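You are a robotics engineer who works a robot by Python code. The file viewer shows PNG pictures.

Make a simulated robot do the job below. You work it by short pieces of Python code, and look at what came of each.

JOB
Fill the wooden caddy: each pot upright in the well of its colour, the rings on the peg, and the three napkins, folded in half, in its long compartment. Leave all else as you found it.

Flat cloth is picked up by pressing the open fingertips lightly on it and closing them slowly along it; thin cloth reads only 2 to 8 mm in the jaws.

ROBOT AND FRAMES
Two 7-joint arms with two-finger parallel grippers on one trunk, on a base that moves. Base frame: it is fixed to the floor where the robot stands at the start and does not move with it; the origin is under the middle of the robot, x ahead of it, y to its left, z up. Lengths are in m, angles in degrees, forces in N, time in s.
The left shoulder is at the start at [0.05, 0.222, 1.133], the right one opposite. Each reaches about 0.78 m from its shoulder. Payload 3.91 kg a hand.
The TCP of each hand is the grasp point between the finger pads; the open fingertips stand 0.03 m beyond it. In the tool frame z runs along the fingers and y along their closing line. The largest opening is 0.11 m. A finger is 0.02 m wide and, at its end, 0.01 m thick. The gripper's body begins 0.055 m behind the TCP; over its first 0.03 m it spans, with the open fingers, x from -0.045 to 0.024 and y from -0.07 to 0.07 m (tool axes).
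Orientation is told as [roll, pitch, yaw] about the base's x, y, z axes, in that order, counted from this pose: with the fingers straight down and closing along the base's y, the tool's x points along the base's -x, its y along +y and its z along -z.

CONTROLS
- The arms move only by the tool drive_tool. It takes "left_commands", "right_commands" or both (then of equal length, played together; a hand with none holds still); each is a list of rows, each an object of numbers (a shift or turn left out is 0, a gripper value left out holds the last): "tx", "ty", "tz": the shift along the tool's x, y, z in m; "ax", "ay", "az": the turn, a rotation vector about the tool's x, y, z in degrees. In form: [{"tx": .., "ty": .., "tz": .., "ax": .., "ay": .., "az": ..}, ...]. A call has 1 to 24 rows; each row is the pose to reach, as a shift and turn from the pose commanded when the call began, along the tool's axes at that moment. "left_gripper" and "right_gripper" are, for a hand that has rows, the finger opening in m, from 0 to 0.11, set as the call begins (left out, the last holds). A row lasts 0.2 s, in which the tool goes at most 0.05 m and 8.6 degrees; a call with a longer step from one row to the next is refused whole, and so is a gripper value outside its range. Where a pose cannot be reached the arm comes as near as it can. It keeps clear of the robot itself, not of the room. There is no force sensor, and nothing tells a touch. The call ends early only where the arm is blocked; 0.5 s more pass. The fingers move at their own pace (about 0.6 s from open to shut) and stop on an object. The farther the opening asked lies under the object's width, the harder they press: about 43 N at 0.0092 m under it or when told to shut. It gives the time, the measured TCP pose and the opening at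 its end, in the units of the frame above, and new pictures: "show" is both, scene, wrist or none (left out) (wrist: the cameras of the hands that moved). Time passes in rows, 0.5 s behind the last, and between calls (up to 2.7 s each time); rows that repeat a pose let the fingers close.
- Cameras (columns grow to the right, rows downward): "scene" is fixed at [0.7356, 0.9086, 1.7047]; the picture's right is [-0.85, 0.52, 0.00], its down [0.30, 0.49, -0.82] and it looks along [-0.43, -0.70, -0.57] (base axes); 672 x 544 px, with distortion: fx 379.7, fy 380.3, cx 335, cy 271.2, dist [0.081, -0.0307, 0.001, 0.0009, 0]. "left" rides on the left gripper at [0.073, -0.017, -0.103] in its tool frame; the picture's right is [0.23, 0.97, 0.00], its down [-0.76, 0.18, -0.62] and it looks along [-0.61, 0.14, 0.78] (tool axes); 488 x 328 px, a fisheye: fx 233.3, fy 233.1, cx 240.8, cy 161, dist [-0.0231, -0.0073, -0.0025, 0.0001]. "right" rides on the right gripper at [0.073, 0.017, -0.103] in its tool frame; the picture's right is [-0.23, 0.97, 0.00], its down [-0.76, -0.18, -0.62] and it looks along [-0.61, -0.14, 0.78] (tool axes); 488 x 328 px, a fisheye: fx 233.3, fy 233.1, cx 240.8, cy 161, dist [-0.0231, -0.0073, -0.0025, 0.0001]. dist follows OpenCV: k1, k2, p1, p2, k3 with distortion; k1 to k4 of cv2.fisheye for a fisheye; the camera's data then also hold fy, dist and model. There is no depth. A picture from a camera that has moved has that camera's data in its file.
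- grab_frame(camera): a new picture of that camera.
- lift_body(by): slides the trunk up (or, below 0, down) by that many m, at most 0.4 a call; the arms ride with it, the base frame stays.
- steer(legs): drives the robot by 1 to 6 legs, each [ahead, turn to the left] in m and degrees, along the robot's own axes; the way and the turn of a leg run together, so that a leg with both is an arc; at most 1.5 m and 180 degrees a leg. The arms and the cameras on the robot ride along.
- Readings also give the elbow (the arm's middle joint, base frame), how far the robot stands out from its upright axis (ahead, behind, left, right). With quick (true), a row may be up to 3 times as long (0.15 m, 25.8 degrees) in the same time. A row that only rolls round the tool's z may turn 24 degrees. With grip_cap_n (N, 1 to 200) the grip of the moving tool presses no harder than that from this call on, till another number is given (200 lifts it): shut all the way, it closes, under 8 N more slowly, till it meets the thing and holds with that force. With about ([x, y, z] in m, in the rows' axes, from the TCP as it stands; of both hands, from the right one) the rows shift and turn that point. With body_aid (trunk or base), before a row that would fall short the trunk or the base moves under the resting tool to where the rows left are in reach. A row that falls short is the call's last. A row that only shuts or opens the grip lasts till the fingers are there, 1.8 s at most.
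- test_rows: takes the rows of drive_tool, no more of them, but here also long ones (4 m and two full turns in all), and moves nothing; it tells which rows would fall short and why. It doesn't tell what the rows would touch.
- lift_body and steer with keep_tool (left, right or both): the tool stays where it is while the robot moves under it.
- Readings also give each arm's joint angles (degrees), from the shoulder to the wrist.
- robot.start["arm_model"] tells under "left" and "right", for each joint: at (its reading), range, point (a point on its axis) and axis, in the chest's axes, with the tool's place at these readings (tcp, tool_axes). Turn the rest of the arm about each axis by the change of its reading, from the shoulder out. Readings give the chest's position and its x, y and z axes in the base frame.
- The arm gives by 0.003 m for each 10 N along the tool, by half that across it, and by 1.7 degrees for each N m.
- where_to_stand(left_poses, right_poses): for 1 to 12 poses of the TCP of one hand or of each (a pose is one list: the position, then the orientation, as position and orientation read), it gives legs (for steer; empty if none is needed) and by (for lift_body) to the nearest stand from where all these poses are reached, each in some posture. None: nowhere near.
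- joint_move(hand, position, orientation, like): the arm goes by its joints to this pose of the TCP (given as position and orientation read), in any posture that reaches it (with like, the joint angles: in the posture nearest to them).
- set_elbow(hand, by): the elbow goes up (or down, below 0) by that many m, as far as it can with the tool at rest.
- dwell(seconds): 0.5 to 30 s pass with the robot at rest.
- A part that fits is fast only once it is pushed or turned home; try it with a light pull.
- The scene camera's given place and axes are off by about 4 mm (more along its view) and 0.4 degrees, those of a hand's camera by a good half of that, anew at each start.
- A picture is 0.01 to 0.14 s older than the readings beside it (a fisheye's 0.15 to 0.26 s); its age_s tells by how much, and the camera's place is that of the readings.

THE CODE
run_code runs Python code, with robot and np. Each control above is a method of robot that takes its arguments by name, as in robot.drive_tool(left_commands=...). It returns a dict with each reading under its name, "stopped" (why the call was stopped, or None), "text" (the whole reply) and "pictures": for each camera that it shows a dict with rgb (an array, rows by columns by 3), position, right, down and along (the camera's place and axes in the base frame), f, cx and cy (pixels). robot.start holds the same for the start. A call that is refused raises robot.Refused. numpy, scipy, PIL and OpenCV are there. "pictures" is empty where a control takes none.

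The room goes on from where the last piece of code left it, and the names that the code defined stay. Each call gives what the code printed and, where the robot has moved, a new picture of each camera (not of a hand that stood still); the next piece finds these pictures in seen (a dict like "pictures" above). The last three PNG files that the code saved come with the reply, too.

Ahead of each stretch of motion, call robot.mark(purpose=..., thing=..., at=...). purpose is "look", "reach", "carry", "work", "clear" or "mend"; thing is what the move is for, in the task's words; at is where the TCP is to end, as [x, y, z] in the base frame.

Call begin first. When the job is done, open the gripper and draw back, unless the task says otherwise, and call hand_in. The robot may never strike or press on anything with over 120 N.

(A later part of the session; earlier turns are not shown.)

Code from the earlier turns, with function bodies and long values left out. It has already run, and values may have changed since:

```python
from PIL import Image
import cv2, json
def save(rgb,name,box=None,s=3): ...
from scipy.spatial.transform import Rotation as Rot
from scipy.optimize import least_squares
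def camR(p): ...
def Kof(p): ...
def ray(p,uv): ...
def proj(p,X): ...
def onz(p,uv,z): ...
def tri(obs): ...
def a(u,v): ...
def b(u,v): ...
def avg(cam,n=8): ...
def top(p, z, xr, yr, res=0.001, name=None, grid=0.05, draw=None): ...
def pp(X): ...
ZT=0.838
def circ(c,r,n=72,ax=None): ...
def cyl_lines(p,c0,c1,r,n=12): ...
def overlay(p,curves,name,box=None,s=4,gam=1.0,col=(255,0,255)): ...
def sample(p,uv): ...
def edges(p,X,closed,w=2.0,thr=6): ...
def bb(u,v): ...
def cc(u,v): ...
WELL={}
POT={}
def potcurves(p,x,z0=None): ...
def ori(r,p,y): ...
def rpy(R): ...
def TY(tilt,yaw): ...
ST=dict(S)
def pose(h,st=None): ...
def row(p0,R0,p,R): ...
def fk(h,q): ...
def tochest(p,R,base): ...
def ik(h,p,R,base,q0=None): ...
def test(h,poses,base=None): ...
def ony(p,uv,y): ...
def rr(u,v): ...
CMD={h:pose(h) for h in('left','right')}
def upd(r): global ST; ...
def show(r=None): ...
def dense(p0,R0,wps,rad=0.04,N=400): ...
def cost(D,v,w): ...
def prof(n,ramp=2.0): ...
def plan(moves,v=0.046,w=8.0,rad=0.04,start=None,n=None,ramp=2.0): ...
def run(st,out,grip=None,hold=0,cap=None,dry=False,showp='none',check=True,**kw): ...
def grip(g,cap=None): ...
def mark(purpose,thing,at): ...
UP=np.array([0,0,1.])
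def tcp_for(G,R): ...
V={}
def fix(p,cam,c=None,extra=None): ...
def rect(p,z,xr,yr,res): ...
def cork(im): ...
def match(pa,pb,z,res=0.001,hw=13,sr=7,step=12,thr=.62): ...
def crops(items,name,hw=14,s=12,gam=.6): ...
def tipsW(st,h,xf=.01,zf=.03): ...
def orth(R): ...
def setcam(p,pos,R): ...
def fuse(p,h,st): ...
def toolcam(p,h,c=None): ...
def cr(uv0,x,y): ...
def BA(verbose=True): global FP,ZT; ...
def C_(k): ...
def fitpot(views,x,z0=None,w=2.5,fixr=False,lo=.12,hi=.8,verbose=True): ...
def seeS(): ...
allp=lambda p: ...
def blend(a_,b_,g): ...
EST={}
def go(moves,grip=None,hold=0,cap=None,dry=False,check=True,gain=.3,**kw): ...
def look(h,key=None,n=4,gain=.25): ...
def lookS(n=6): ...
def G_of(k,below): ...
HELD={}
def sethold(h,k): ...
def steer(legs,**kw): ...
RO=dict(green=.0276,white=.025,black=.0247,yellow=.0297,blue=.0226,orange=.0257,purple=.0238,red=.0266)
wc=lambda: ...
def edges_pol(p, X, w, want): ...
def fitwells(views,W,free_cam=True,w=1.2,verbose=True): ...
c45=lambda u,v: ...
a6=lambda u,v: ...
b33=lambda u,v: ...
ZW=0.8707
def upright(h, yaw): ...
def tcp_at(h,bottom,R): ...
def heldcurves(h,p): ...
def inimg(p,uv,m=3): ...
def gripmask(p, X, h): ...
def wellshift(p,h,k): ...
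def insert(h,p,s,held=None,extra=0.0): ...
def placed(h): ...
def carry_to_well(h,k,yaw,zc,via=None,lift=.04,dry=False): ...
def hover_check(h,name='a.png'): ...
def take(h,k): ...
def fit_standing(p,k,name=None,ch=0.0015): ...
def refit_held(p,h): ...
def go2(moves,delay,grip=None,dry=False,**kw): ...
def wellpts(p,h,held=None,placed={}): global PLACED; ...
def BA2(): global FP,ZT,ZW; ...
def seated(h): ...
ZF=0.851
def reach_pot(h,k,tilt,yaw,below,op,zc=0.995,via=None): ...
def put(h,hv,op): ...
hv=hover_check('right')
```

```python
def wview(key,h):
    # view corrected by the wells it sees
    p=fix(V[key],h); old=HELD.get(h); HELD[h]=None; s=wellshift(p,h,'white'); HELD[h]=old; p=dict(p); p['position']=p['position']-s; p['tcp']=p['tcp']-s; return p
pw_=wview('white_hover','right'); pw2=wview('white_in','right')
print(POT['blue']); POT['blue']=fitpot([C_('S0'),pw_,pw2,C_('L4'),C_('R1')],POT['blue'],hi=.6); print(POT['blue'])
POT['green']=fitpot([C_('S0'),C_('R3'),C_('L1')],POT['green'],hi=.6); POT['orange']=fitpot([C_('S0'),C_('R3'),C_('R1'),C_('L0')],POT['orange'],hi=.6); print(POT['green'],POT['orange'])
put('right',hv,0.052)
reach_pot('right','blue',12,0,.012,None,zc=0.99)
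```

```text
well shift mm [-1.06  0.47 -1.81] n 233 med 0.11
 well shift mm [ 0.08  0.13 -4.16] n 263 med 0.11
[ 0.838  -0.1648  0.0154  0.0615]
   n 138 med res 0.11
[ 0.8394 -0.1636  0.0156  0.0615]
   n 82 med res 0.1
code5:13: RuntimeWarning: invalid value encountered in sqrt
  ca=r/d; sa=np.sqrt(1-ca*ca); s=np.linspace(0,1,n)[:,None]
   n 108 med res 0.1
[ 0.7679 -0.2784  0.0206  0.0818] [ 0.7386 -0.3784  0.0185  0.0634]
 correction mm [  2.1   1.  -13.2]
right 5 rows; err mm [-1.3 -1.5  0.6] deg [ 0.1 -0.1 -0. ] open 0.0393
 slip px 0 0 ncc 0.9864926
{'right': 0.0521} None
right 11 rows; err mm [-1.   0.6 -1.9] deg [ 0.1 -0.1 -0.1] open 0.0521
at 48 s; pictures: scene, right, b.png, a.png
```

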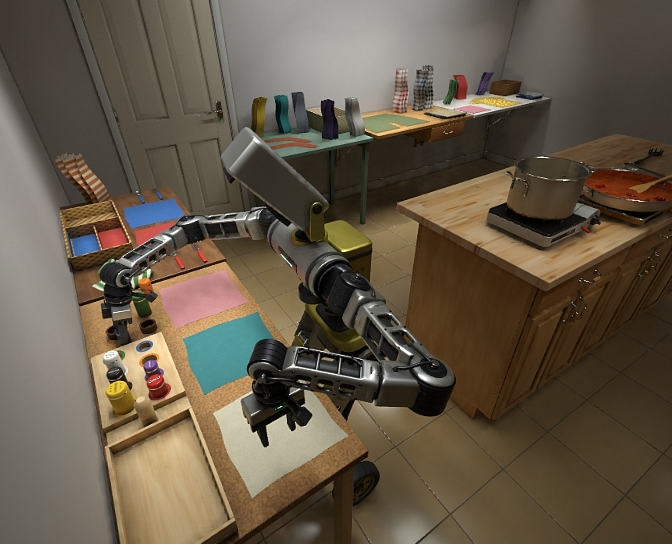

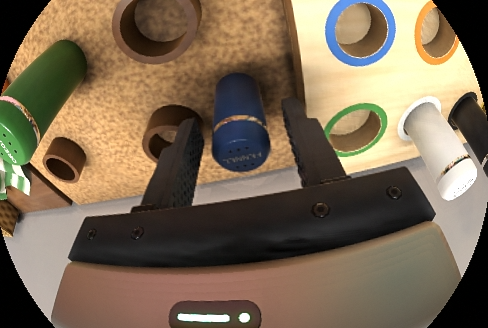

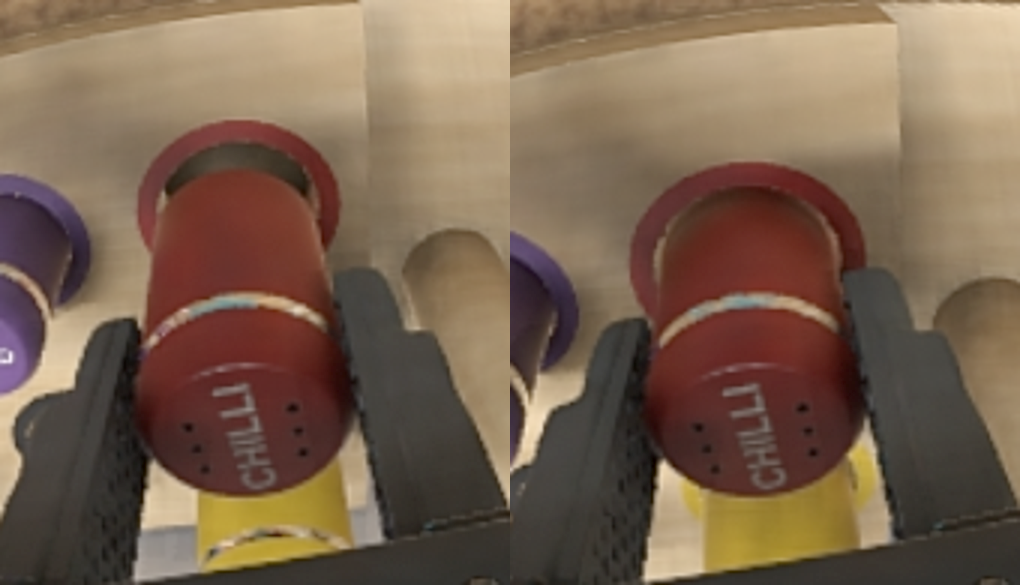

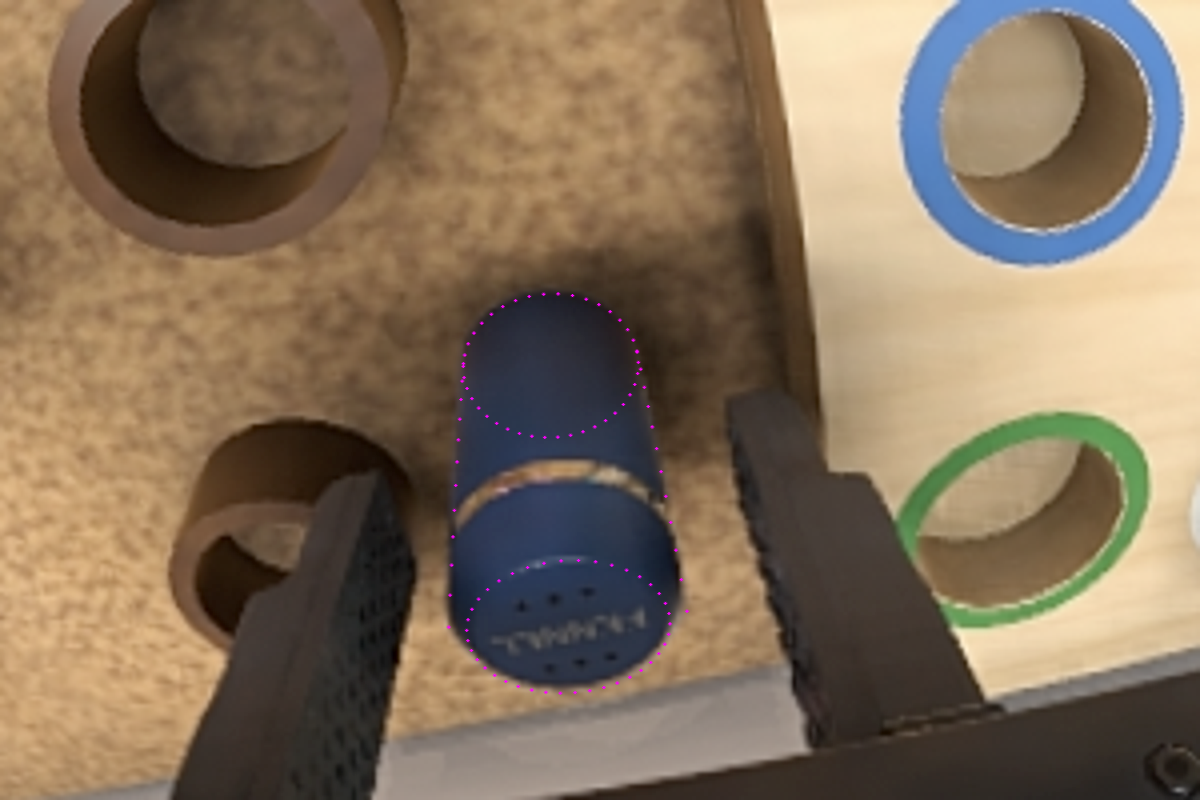

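```python
take('right','blue')
carry_to_well('right','blue',3,0.902)
hv=hover_check('right')
```

```text
{'right': 0.0311} None
right blue [ 0.0099 -0.0002  0.0579] [-0.2084  0.0005 -0.978 ]
 held: bottom moved mm [1.34 0.2  0.05] turn deg [-0.09 -0.01] n 58 med 0.09
right 5 rows; err mm [-1.7 -1.1 -0.6] deg [ 0.3  0.2 -0.1] open 0.0311
 well shift mm [0.86 0.76 0.52] n 203 med 0.06
 held: bottom moved mm [-0.3  -0.14  0.38] turn deg [ 0.04 -0.  ] n 56 med 0.14
 well - bottom mm [  2.1   1.5 -11.5] axis [ 0.0015 -0.0028  1.    ]
at 50 s; pictures: scene, right, a.png
```

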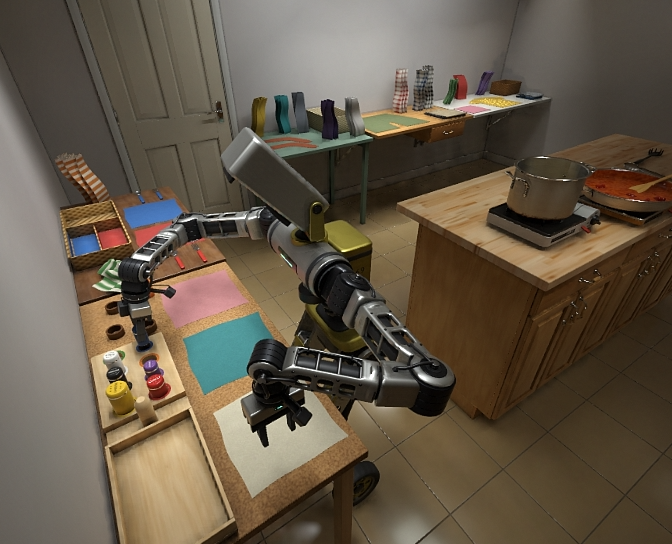

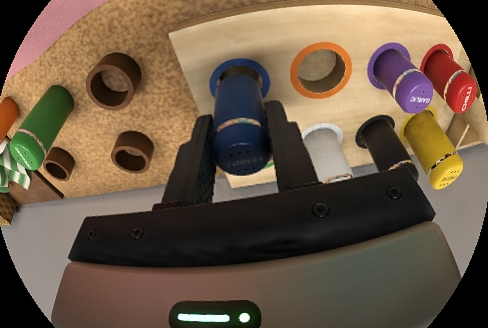

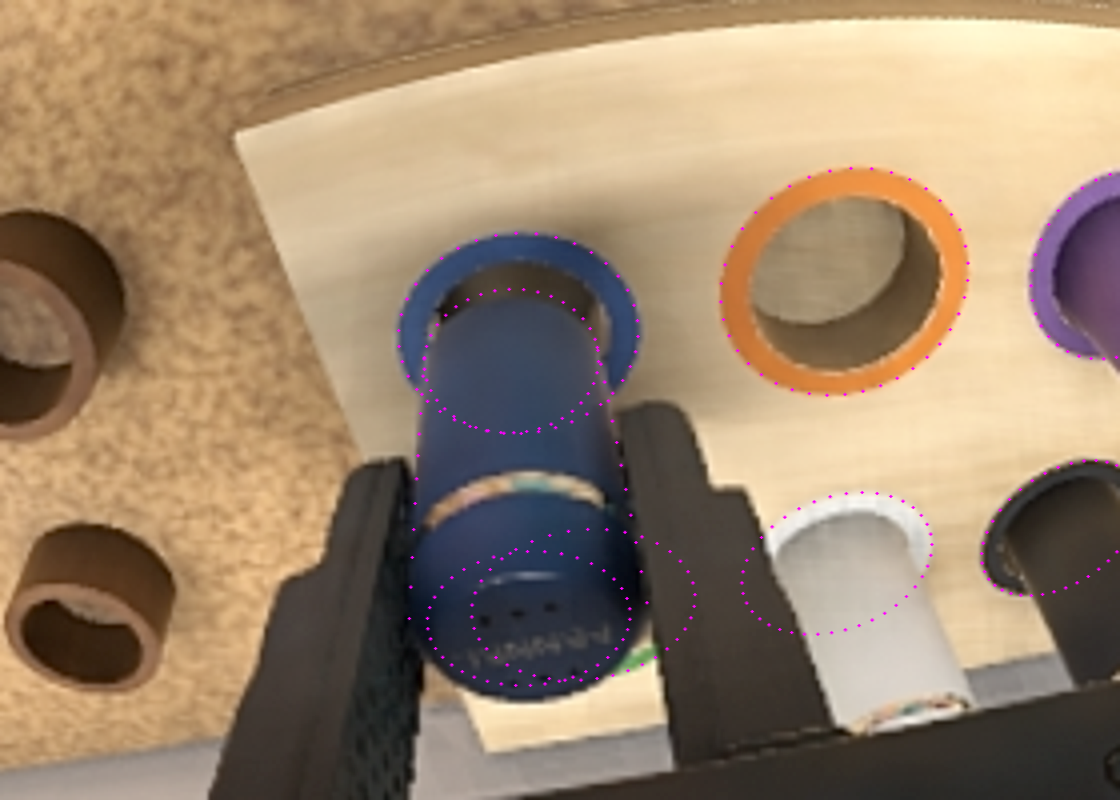

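```python
put('right',hv,0.05)
reach_pot('right','green',15,-5,.02,0.062,zc=0.975)
```

```text
correction mm [  2.1   1.5 -11.5]
right 5 rows; err mm [1.5 0.6 0.6] deg [ 0.2  0.1 -0.1] open 0.0311
 slip px 0 0 ncc 0.9154745
{'right': 0.0502} None
right 9 rows; err mm [-0.1  0.4  0.2] deg [0.2 0.1 0.2] open 0.062
at 55 s; pictures: scene, right, b.png, a.png
```

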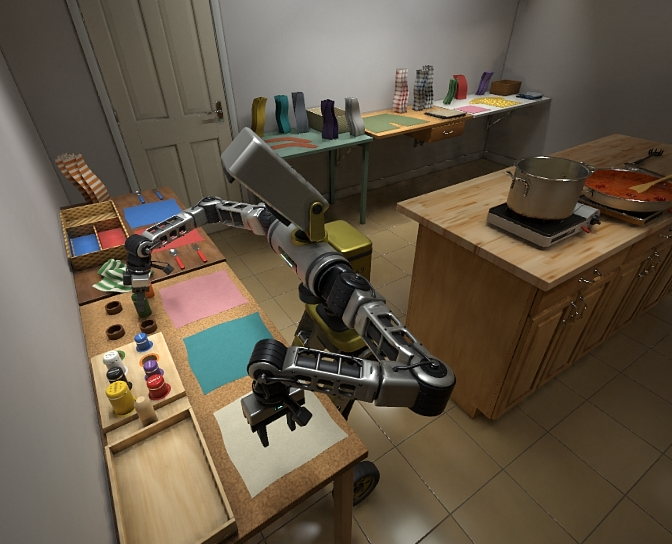

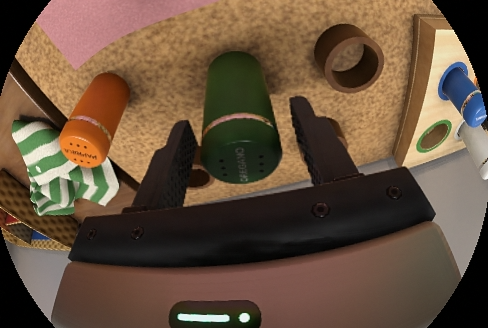

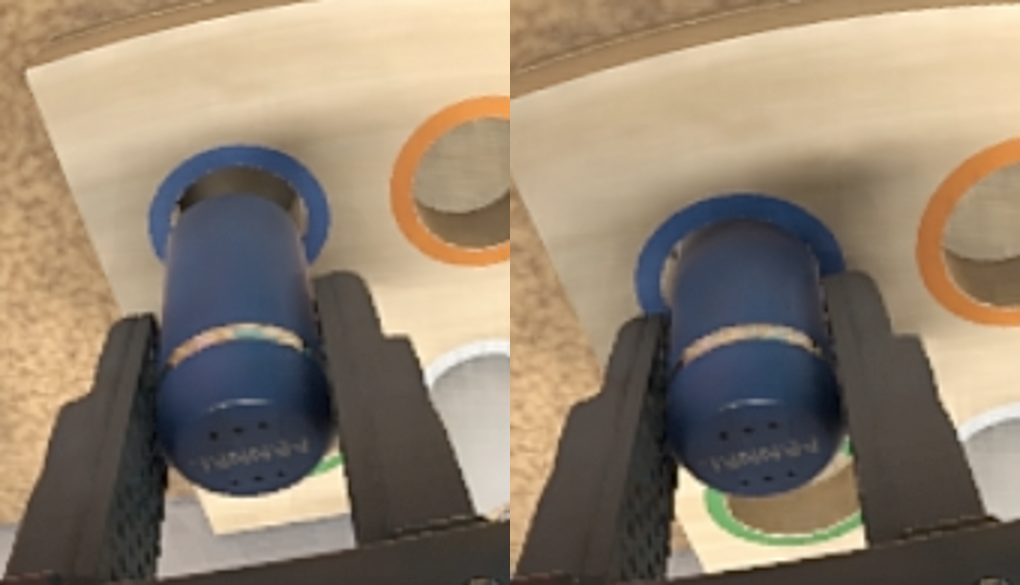

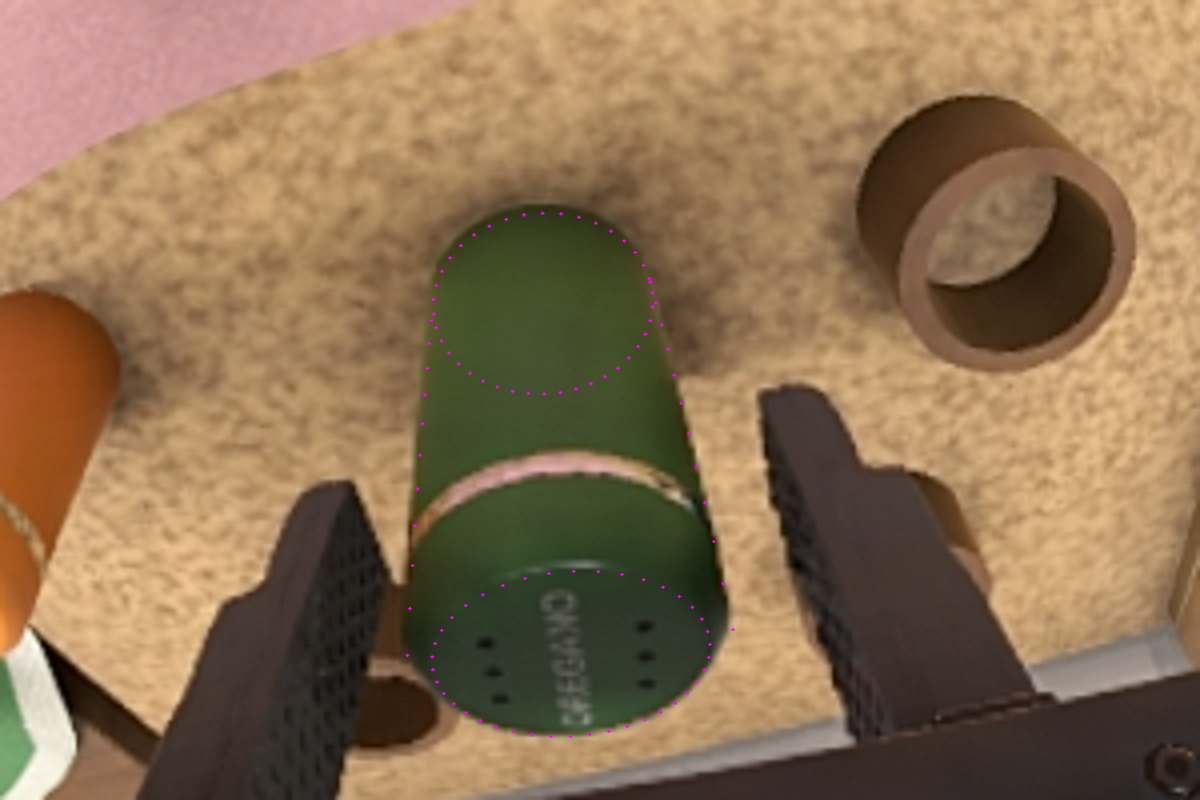

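```python
take('right','green')
carry_to_well('right','green',0,0.905)
hv=hover_check('right')
```

```text
{'right': 0.0411} None
right green [ 0.0159 -0.0002  0.0697] [-0.2583  0.001  -0.9661]
 held: bottom moved mm [-0.81  0.24 -0.33] turn deg [0.01 0.02] n 61 med 0.04
right 8 rows; err mm [ 0.8 -0.6 -0.6] deg [-0.1 -0.1 -0. ] open 0.0411
 well shift mm [0.08 1.15 0.02] n 108 med 0.1
 held: bottom moved mm [-0.16 -0.12 -0.11] turn deg [0.04 0.06] n 59 med 0.08
 well - bottom mm [ -0.1   1.7 -11.7] axis [0.0004 0.0005 1.    ]
at 58 s; pictures: scene, right, a.png
```

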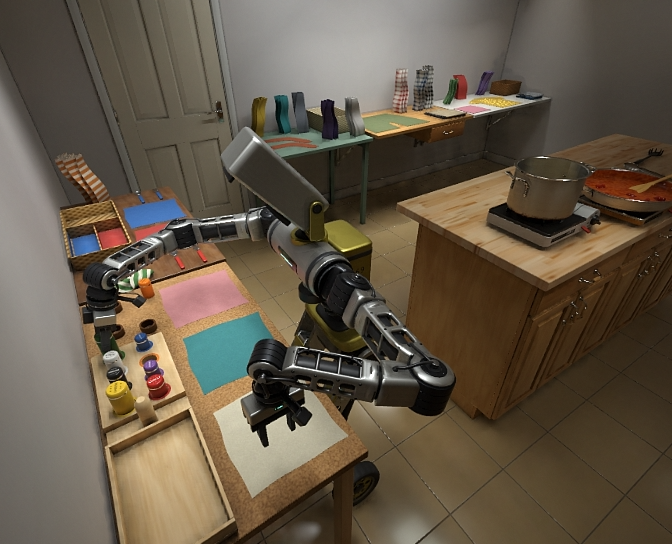

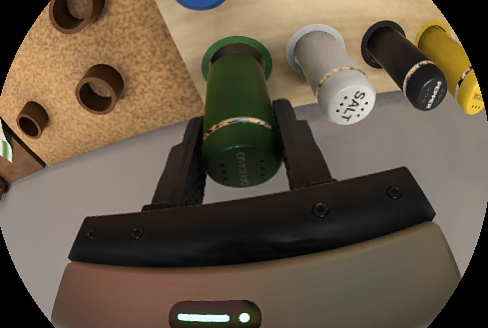

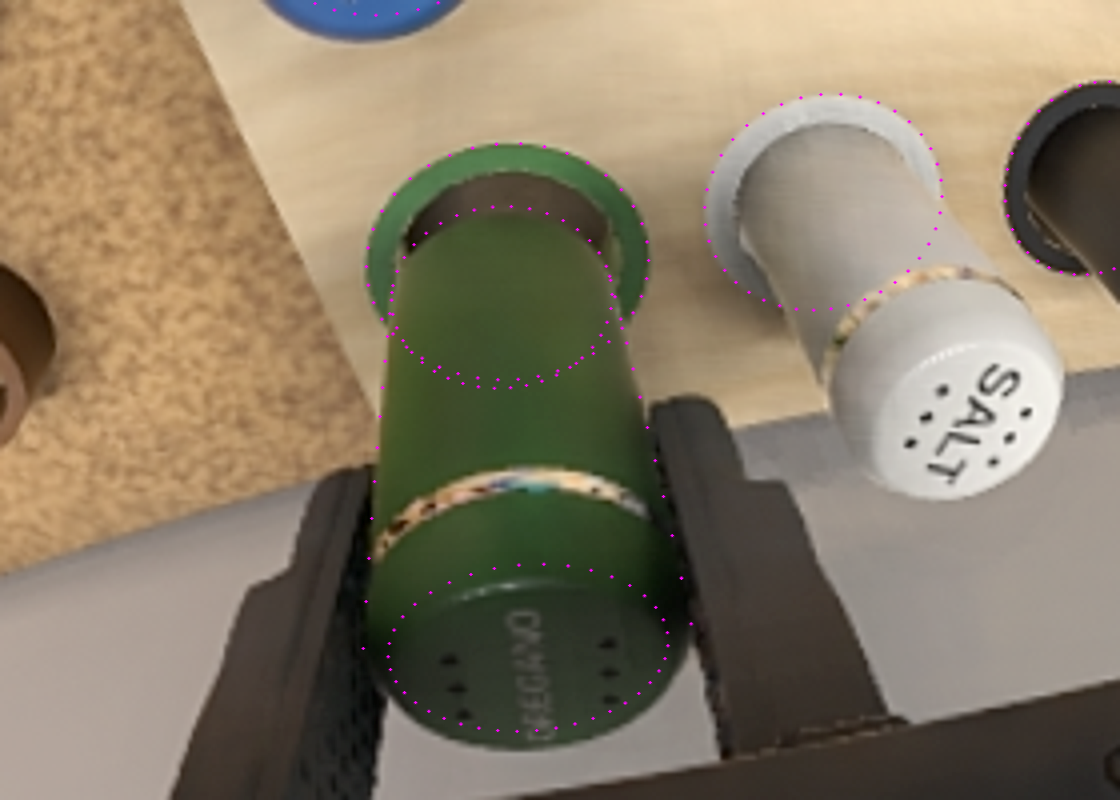

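```python
put('right',hv,0.054)
reach_pot('right','orange',12,-20,.012,None,zc=0.985)
```

```text
correction mm [ -0.1   1.7 -11.7]
right 5 rows; err mm [ 0.  -0.6  0.3] deg [-0.1  0.  -0.1] open 0.0411
 slip px 0 0 ncc 0.9812576
{'right': 0.054} None
right 12 rows; err mm [-1.1 -0.   1.1] deg [-0.2  0.1 -0.1] open 0.054
at 63 s; pictures: scene, right, b.png, a.png
```

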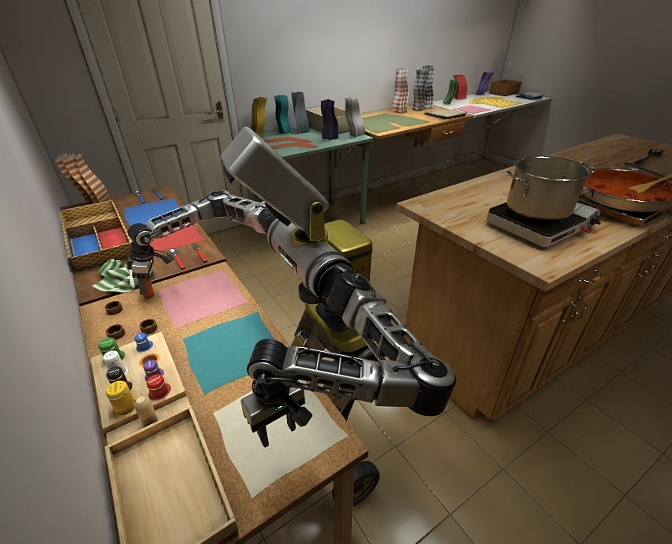

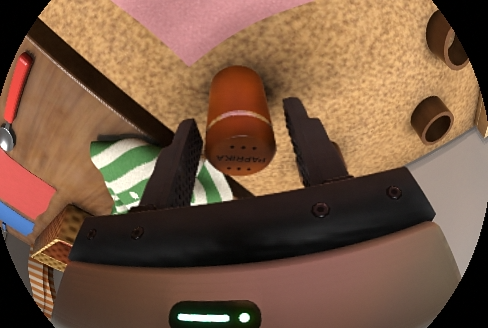

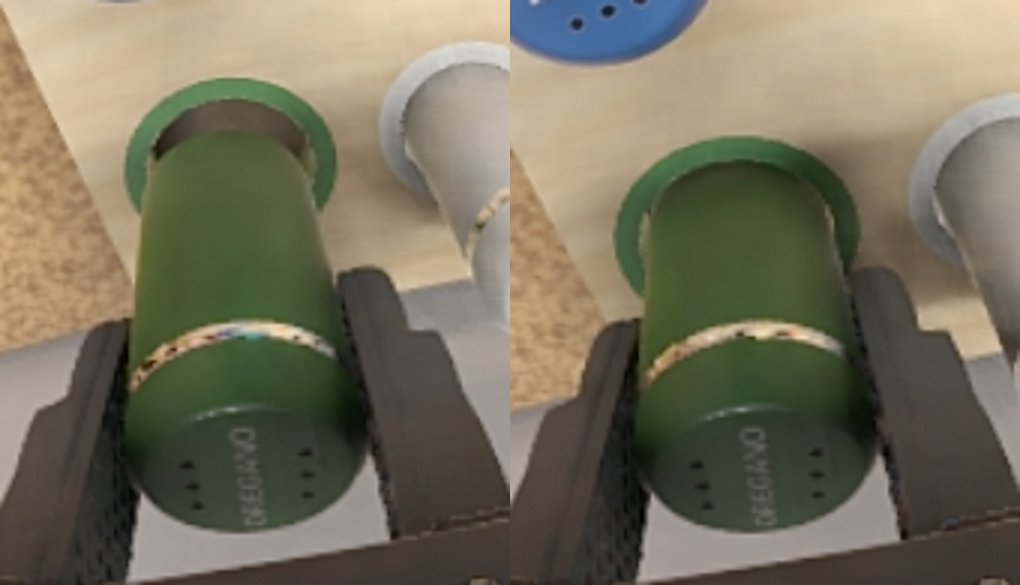

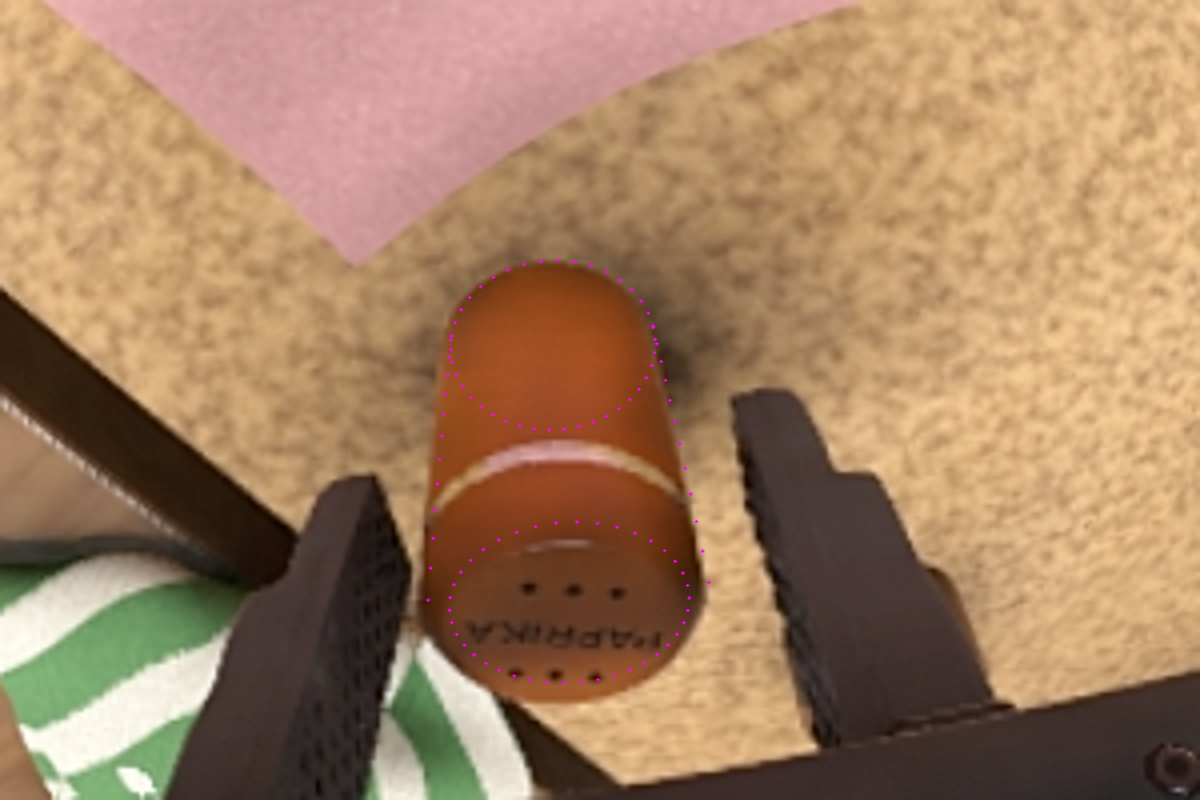

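```python
take('right','orange')
carry_to_well('right','orange',2,0.935)
hv=hover_check('right')
```

```text
{'right': 0.0373} None
right orange [0.0105 0.0002 0.0607] [-0.2079 -0.001  -0.9781]
 held: bottom moved mm [-1.86  0.65 -0.02] turn deg [0.06 0.01] n 61 med 0.12
right 13 rows; err mm [1.  0.3 2.3] deg [ 0.   0.  -0.1] open 0.0372
 well shift mm [ 0.44 -0.74 -1.12] n 172 med 0.07
 held: bottom moved mm [ 0.11 -0.3  -0.33] turn deg [0.04 0.04] n 57 med 0.13
 well - bottom mm [  0.2  -0.6 -13.7] axis [ 0.0012 -0.0009  1.    ]
at 67 s; pictures: scene, right, a.png
```

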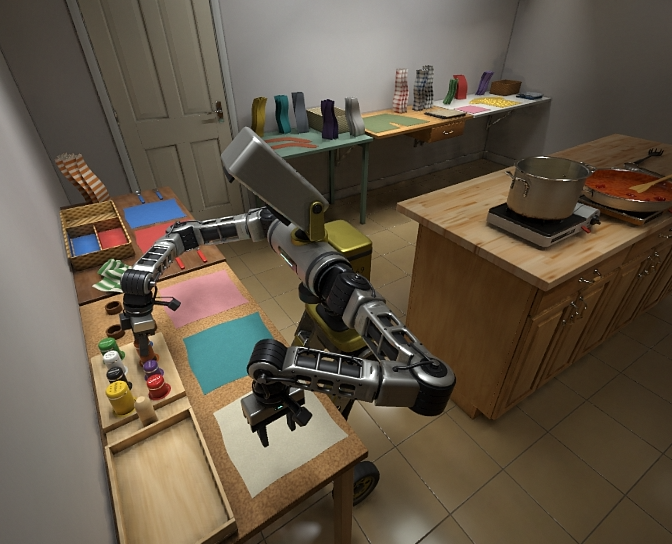

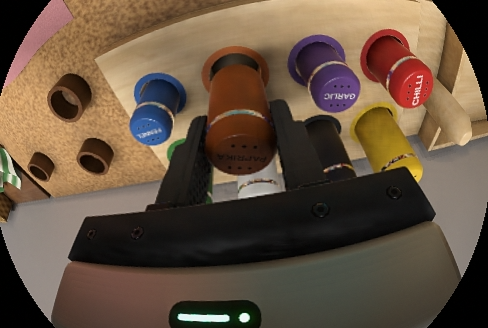

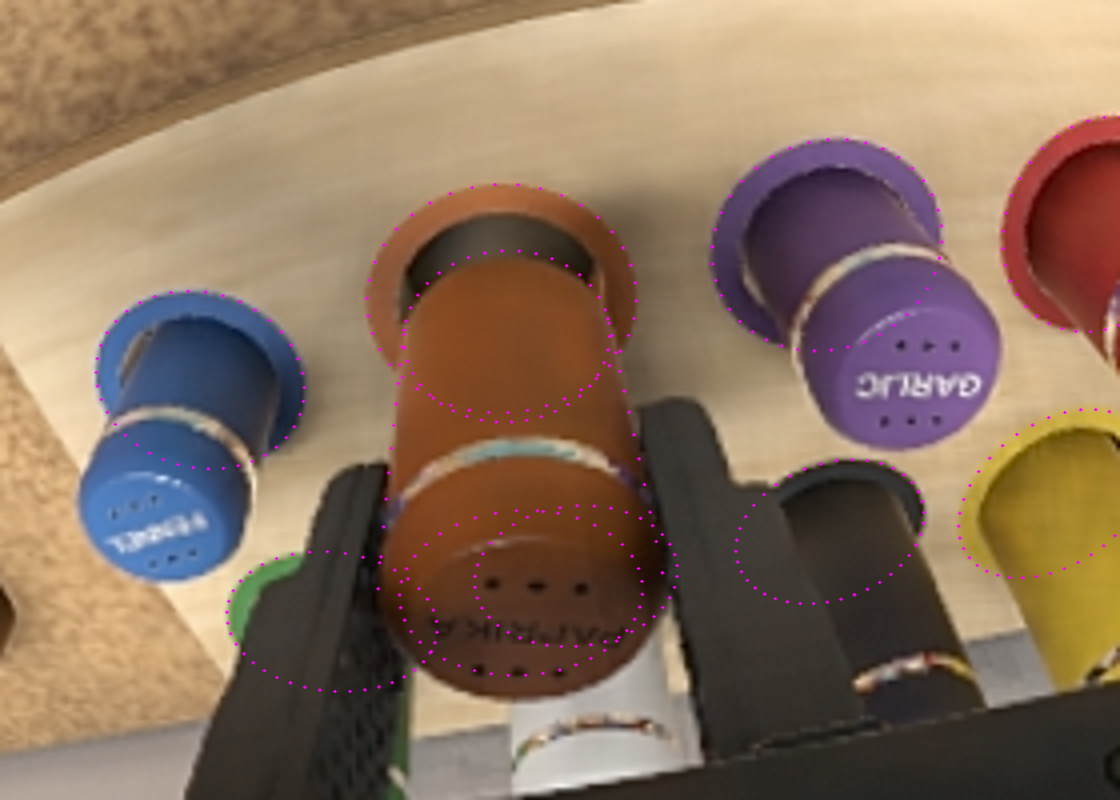

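```python
put('right',hv,0.054)
Sn=lookS()
rv=[wview(k,'right') for k in('blue_grip','blue_hover','green_hover','orange_hover')]+[fix(V['green_grip'],'right'),fix(V['orange_grip'],'right'),Sn]
RING={'A':np.array([0.769,-0.195]),'B':np.array([0.858,-0.222]),'C':np.array([0.846,-0.352])}
RG=np.array([0.0225,0.0175,0.027]) # outer r, inner r, height
def arc(p,c,r,ang,near=True,n=24,ax=UP):
    v=p['position']-c; v=v-ax*(v@ax); v/=np.linalg.norm(v); w=np.cross(ax,v); th=np.radians(np.linspace(-ang,ang,n))[:,None]+(0 if near else np.pi)
    return c+r*(np.cos(th)*v+np.sin(th)*w)
def ringcurves(p,b_,g=None,ax=UP):
    g=RG if g is None else g; b_=np.array(b_,float); tp=b_+ax*g[2]
    return [arc(p,tp,g[0],75,False,ax=ax),circ(tp,g[1],40,ax)[:-1],arc(p,b_,g[0],70,True,ax=ax)]
def visible(p,X):
    if p['model']!='fisheye': return inimg(p,proj(p,X))
    uv=proj(p,X); ok=inimg(p,uv)&(np.hypot(uv[:,0]-241,uv[:,1]-161)<235)&~((uv[:,0]>150)&(uv[:,0]<345)&(uv[:,1]>90))&~((uv[:,0]>198)&(uv[:,0]<285)&(uv[:,1]>38))&(uv[:,1]<185); return ok
x=np.r_[np.concatenate(list(RING.values())),RG]
for it_,w in enumerate([4,4,3,2,1.3]):
    E=[]
    for p in rv:
        for i in range(3):
            for j,c in enumerate(ringcurves(p,np.r_[x[2*i:2*i+2],ZT],x[6:])):
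                e,n,ok,g=edges(p,c,False,w=w if p['model']=='fisheye' else 1.3,thr=8); ok&=visible(p,c)
                if ok.any(): E.append((p,i,j,e,n,ok))
    r=least_squares(lambda y:np.concatenate([((proj(p,ringcurves(p,np.r_[y[2*i:2*i+2],ZT],y[6:])[j])-e)*n).sum(1)[ok] for p,i,j,e,n,ok in E]),x,loss='cauchy',f_scale=.7,x_scale=.001); x=r.x
    print(x,np.median(np.abs(r.fun)))
for i,k in enumerate('ABC'): RING[k]=x[2*i:2*i+2]
RG=x[6:]
allr=lambda p: sum([ringcurves(p,np.r_[c,ZT]) for c in RING.values()],[])
Image.fromarray(np.hstack([overlay(p,allr(p),None,(0,0,200,200),3.5,gam=.8) for p in (rv[0],rv[2])])).save('a.png')
pv=[C_('L3'),C_('purple_hover'),wview('L7','left'),wview('tmp','right'),wview('red_hover','right'),wview('yellow_hover','right'),C_('S0')]
PEG=fitpot(pv,[0.829,0.177,0.0155,0.075],z0=ZF,w=3,lo=.25,hi=.85); print(PEG)
pc=lambda p:[circ([PEG[0],PEG[1],z],r_,30) for z,r_ in((ZF,PEG[2]),(0.925,PEG[2]),(0.94,.009))]+cyl_lines(p,[*PEG[:2],ZF],[*PEG[:2],.925],PEG[2])
Image.fromarray(np.hstack([overlay(pv[2],pc(pv[2]),None,(350,70,488,230),4.5),overlay(pv[5],pc(pv[5]),None,(260,0,420,160),4.5)])).save('c.png')
```

```text
correction mm [  0.2  -0.6 -13.1]
right 5 rows; err mm [ 1.1 -0.1 -0.9] deg [ 0.   0.  -0.1] open 0.0372
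 slip px 0 0 ncc 0.99241906
{'right': 0.0543} None
 well shift mm [ 0.45  1.4  -0.38] n 49 med 0.06
 well shift mm [0.85 0.75 0.59] n 118 med 0.07
 well shift mm [ 0.29  1.1  -0.16] n 84 med 0.11
 well shift mm [ 0.41 -0.73 -0.99] n 160 med 0.06
[ 0.7699 -0.1926  0.8598 -0.2206  0.8507 -0.3544  0.0234  0.0185  0.0245] 0.4897989178541733
[ 0.7699 -0.1924  0.86   -0.2204  0.8509 -0.3541  0.0235  0.0188  0.0244] 0.43554524503032055
[ 0.77   -0.1924  0.8601 -0.2203  0.8509 -0.3542  0.0235  0.0187  0.0244] 0.39230924800742795
[ 0.77   -0.1924  0.8602 -0.2202  0.8509 -0.3542  0.0235  0.0187  0.0243] 0.3185100549106005
[ 0.77   -0.1923  0.8602 -0.2201  0.8509 -0.3542  0.0235  0.0187  0.0244] 0.28771719175041227
 well shift mm [-0.56 -0.12 -0.44] n 86 med 0.04
 well shift mm [0.52 0.86 0.17] n 102 med 0.06
 well shift mm [ 1.61  1.42 -1.84] n 70 med 0.04
 well shift mm [ 0.37  0.94 -1.84] n 99 med 0.05
   n 166 med res 0.2
[0.8265 0.1774 0.0169 0.075 ]
at 69 s; pictures: scene, right, b.png, a.png, c.png
```

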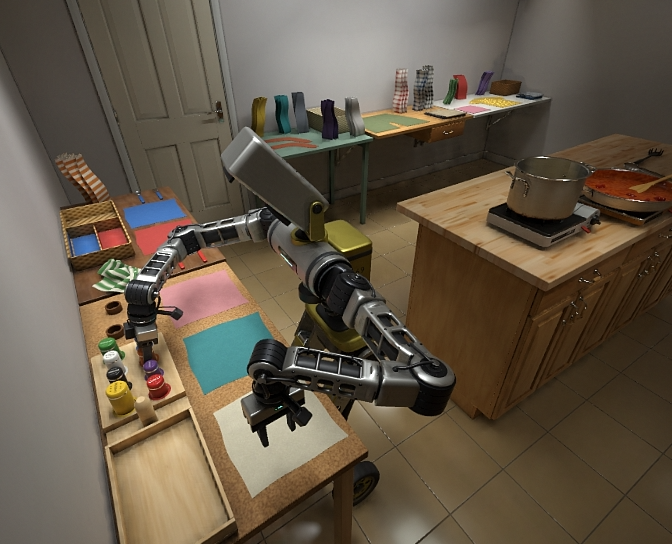

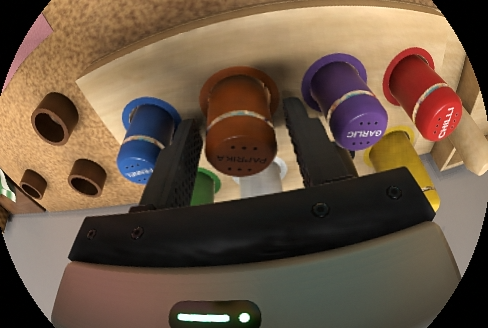

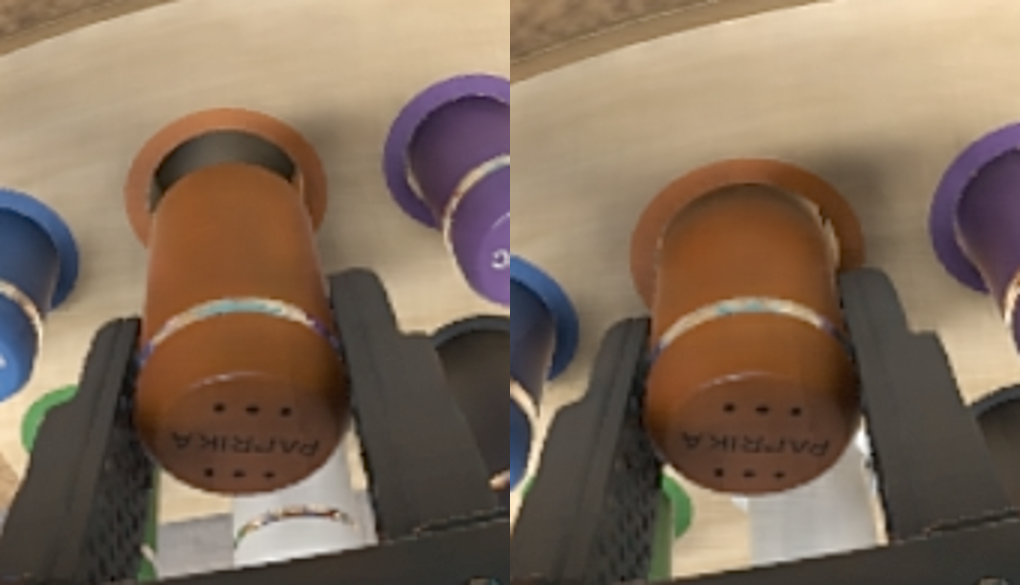

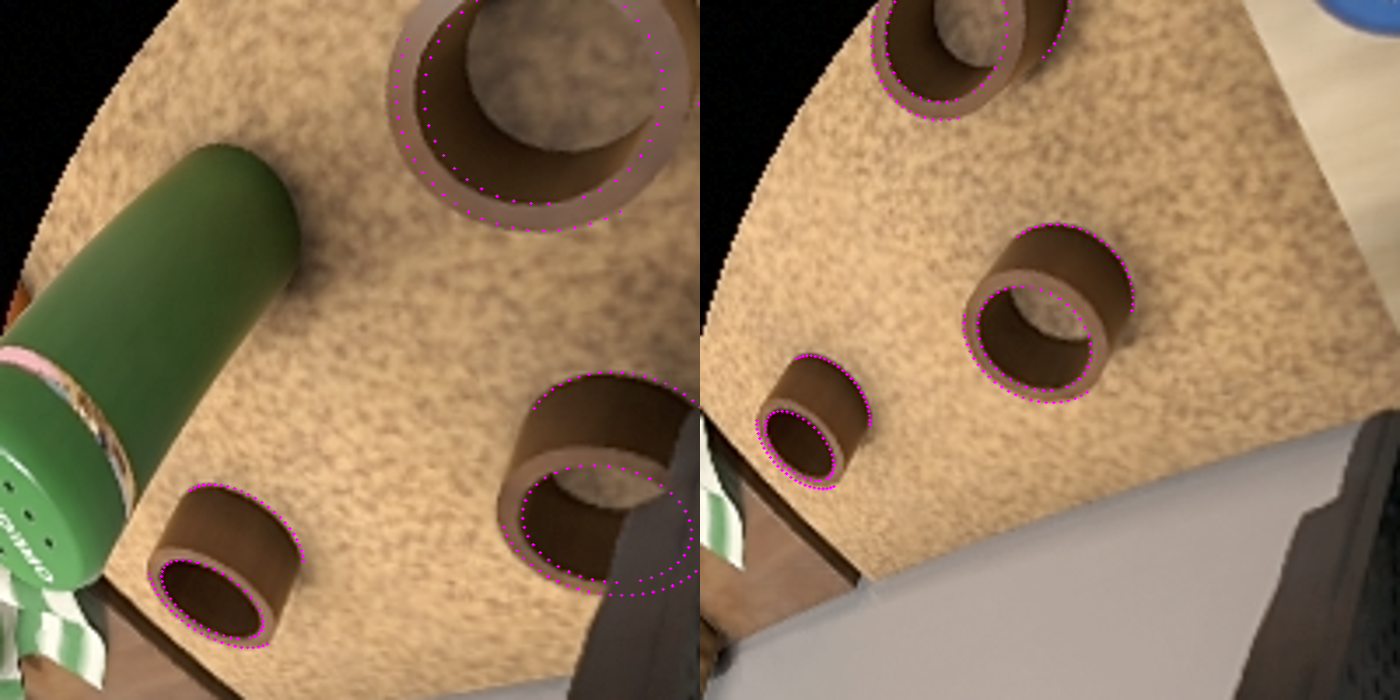

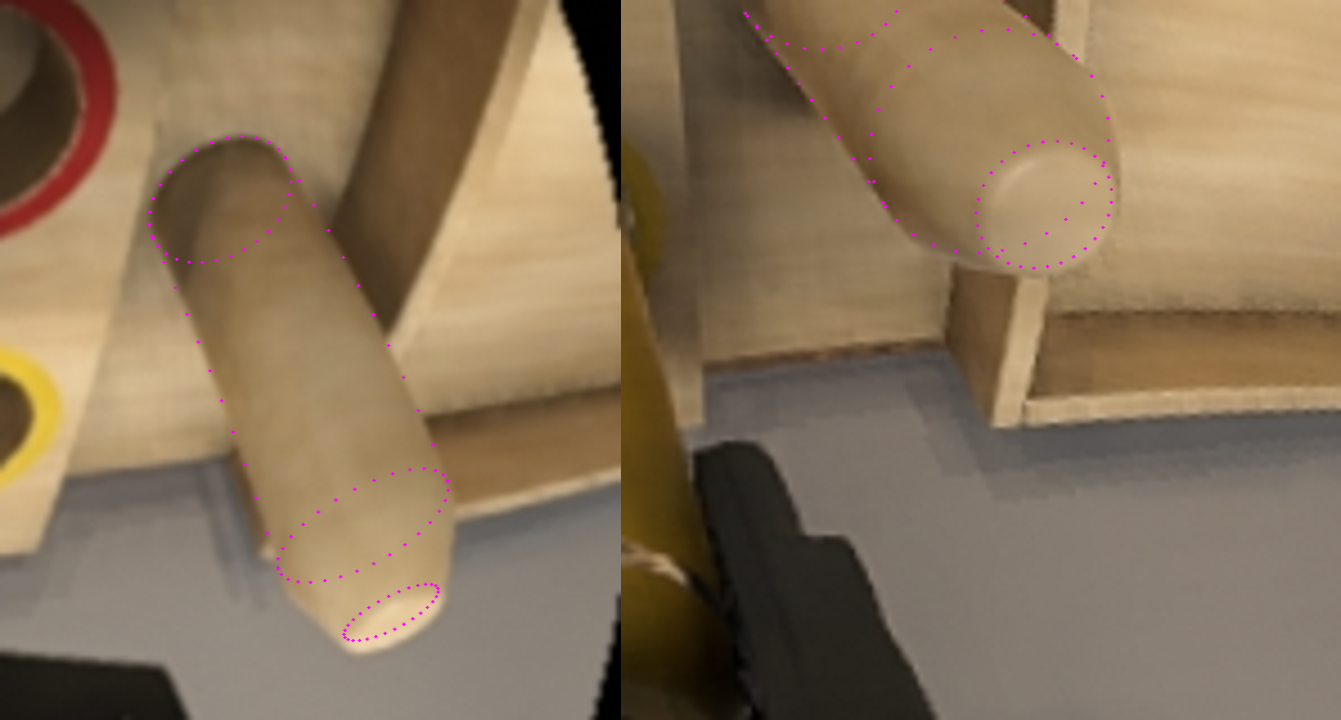

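```python
def reach_ring(k,yaw,zc,first=None,op=0.068):
    h='right'; Rp=TY(15,yaw); gp=np.r_[RING[k],ZT+0.017]-0.022*Rp[:,2]; t,R=EST[h]; d=gp[:2]-t[:2]; d/=np.linalg.norm(d)
    mark('reach','ring',gp)
    wps=[(np.r_[t[:2]+[-.002,0],zc],R)]+(first or [])+[(np.r_[gp[:2]-d*.003,min(zc,0.965)],Rp),(gp,Rp)]
    go({h:wps},rad=.035,grip={h:op} if op else None)
    p=look(h,k+'_pre',gain=0)
    overlay(p,ringcurves(p,np.r_[RING[k],ZT]),'a.png',(100,0,400,200),4,gam=.8)
# the fingers must stay narrow until they are clear of the neighbouring pots
t,R=EST['right']; Rp=TY(15,-3); gp=np.r_[RING['A'],ZT+0.017]-0.022*Rp[:,2]
print((0.032+0.0156), 0.0649-POT['purple'][2], 0.0648-POT['blue'][2])
reach_ring('A',-3,0.975,op=0.062)
```

```text
0.0476 0.048349228646134126 0.049231975653320235
right 9 rows; err mm [-0.7  0.4 -2.3] deg [0.  0.1 0.1] open 0.0621
at 71 s; pictures: scene, right, a.png
```

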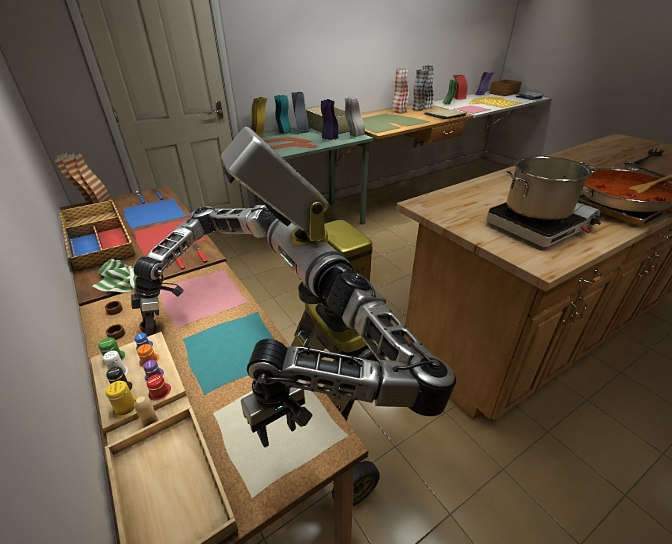

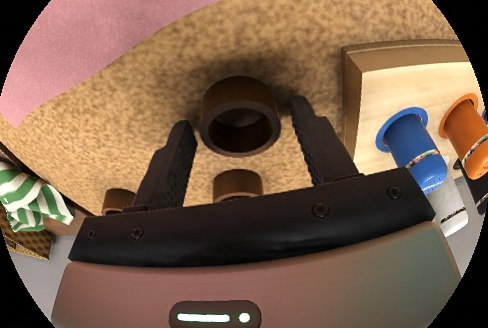

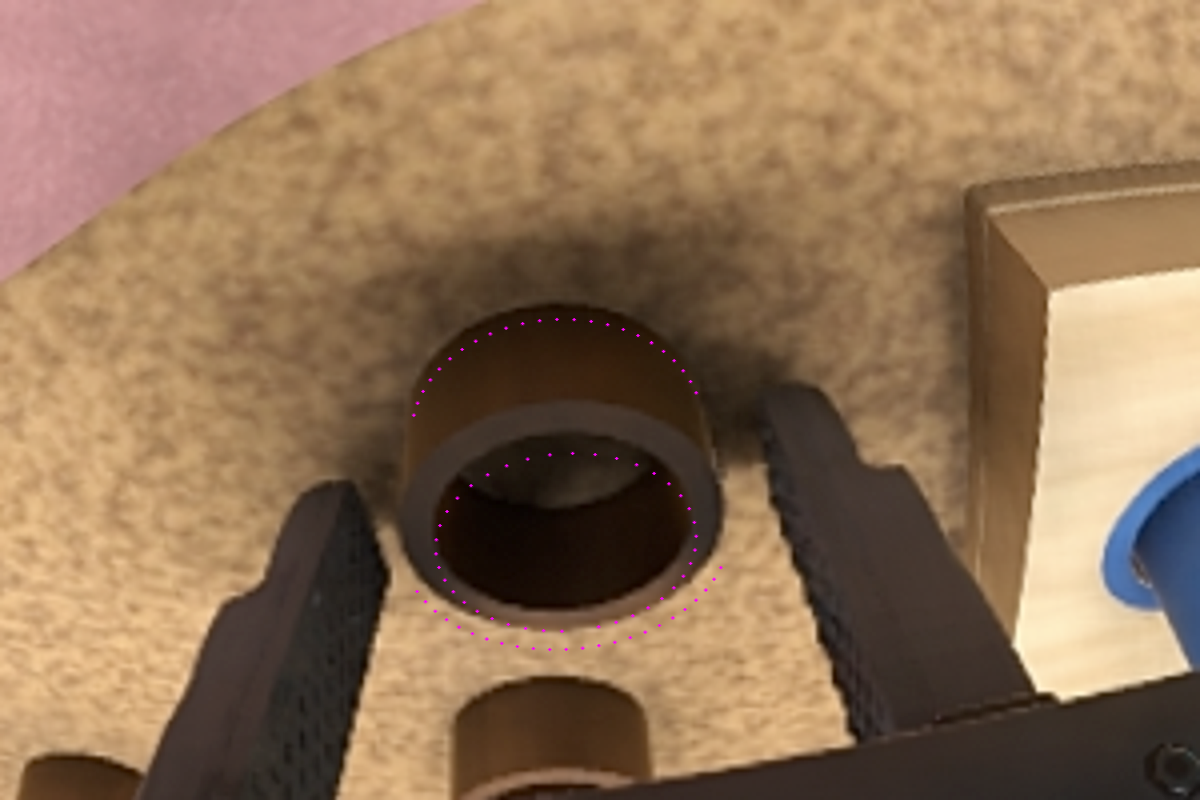

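```python
def fit_ring_held(p,b0t,a0t,pinz=.0005,tilt=.01):
    t,R=p['tcp'],p['Rt']; b0=t+R@b0t; a0=R@a0t
    def geo(y):
        ax=Rot.from_rotvec([y[3],y[4],0]).as_matrix()@a0; G=b0+a0*.017+y[:3]; return G-ax*.017,ax
    def curves(y):
        b_,ax=geo(y); tp=b_+ax*RG[2]
        return [arc(p,tp,RG[0],50,False,ax=ax),arc(p,tp,RG[1],80,True,ax=ax),arc(p,tp,RG[1],80,False,ax=ax),arc(p,b_,RG[0],65,True,ax=ax)]
    y=np.zeros(5)
    for w in (5,3,1.5,1.5):
        E=[edges(p,c,False,w=w if j in(1,3) or w<4 else 3,thr=3) for j,c in enumerate(curves(y))]
        r=least_squares(lambda y:np.concatenate([((proj(p,c)-e)*n).sum(1)[ok]*.4 for c,(e,n,ok,g) in zip(curves(y),E)]+[y[:3]/[.003,.003,pinz]*.3,y[3:]/tilt*.3]),y,loss='soft_l1',f_scale=.3,x_scale=.001); y=r.x
    b_,ax=geo(y); print(' ring moved mm',((b_-b0)*1000).round(2),'turn',np.degrees(y[3:]).round(2),'n',len(r.fun),'med',np.median(np.abs(r.fun)).round(2))
    return R.T@(b_-t),R.T@ax
def take_ring(k):
    h='right'; grip({h:0},cap=20); t,R=EST[h]; p=look(h,k+'_grip',gain=0)
    b_,ax=fit_ring_held(p,R.T@(np.r_[RING[k],ZT]-t),R.T@UP,pinz=.001); HELD[h]=dict(k='ring',b=b_,ax=ax); print(HELD[h])
    overlay(p,ringcurves(p,t+R@b_,ax=R@ax),'b.png',(150,40,340,190),4,gam=.7)
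    if abs(ST['right_opening']-2*RG[0])>.003: raise Exception('grip?')
ZP=0.942
def carry_ring(yaw=10):
    h='right'; t,R=EST[h]; Rw=upright(h,yaw); pw=tcp_at(h,[PEG[0],PEG[1],ZP+.008],Rw); zt=tcp_at(h,[0,0,0.972],Rw)[2]
    d=pw[:2]-t[:2]; d/=np.linalg.norm(d)
    mark('carry','ring',pw)
    go({h:[(np.r_[t[:2]+d*.015,zt],R),(np.r_[pw[:2],zt],Rw),(pw,Rw)]},rad=.045)
def peg_check(key):
    h='right'; p=look(h,key+'_hover'); old=HELD[h]; HELD[h]=None; s=wellshift(p,h,'red'); HELD[h]=old
    hb=fit_ring_held(p,old['b'],old['ax']); t,R=p['tcp'],p['Rt']; c=PEG[:2]+s[:2]
    overlay(p,ringcurves(p,t+R@hb[0],ax=R@hb[1])+[circ([c[0],c[1],ZF+s[2]],PEG[2],30)]+cyl_lines(p,[*c,ZF+s[2]],[*c,.925+s[2]],PEG[2])+[circ(np.r_[WELL[k][:2],ZW]+s,RO[k],40) for k in('red','yellow')],'a.png',(100,0,380,190),4.5,gam=.8)
    print(' peg - ring mm',((np.r_[c,ZP]-t-R@hb[0])*1000).round(1),'axis',R@hb[1]); return p,s,hb
take_ring('A'); carry_ring(); hv=peg_check('A')
```

```text
{'right': 0.0468} None
 ring moved mm [-0.46  0.13  0.44] turn [ 0.11 -0.13] n 101 med 0.04
{'k': 'ring', 'b': array([ 0.0043, -0.    ,  0.0373]), 'ax': array([-0.2562, -0.002 , -0.9666])}
right 13 rows; err mm [1.5 0.5 0.4] deg [0.1 0.1 0.2] open 0.0468
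 well shift mm [ 0.78 -0.1   0.23] n 84 med 0.11
 ring moved mm [-0.15  0.03  0.18] turn [-0.08 -0.32] n 97 med 0.04
 peg - ring mm [ 0.8 -0.2 -8.4] axis [-0.005   0.0009  1.    ]
at 75 s; pictures: scene, right, b.png, a.png
```

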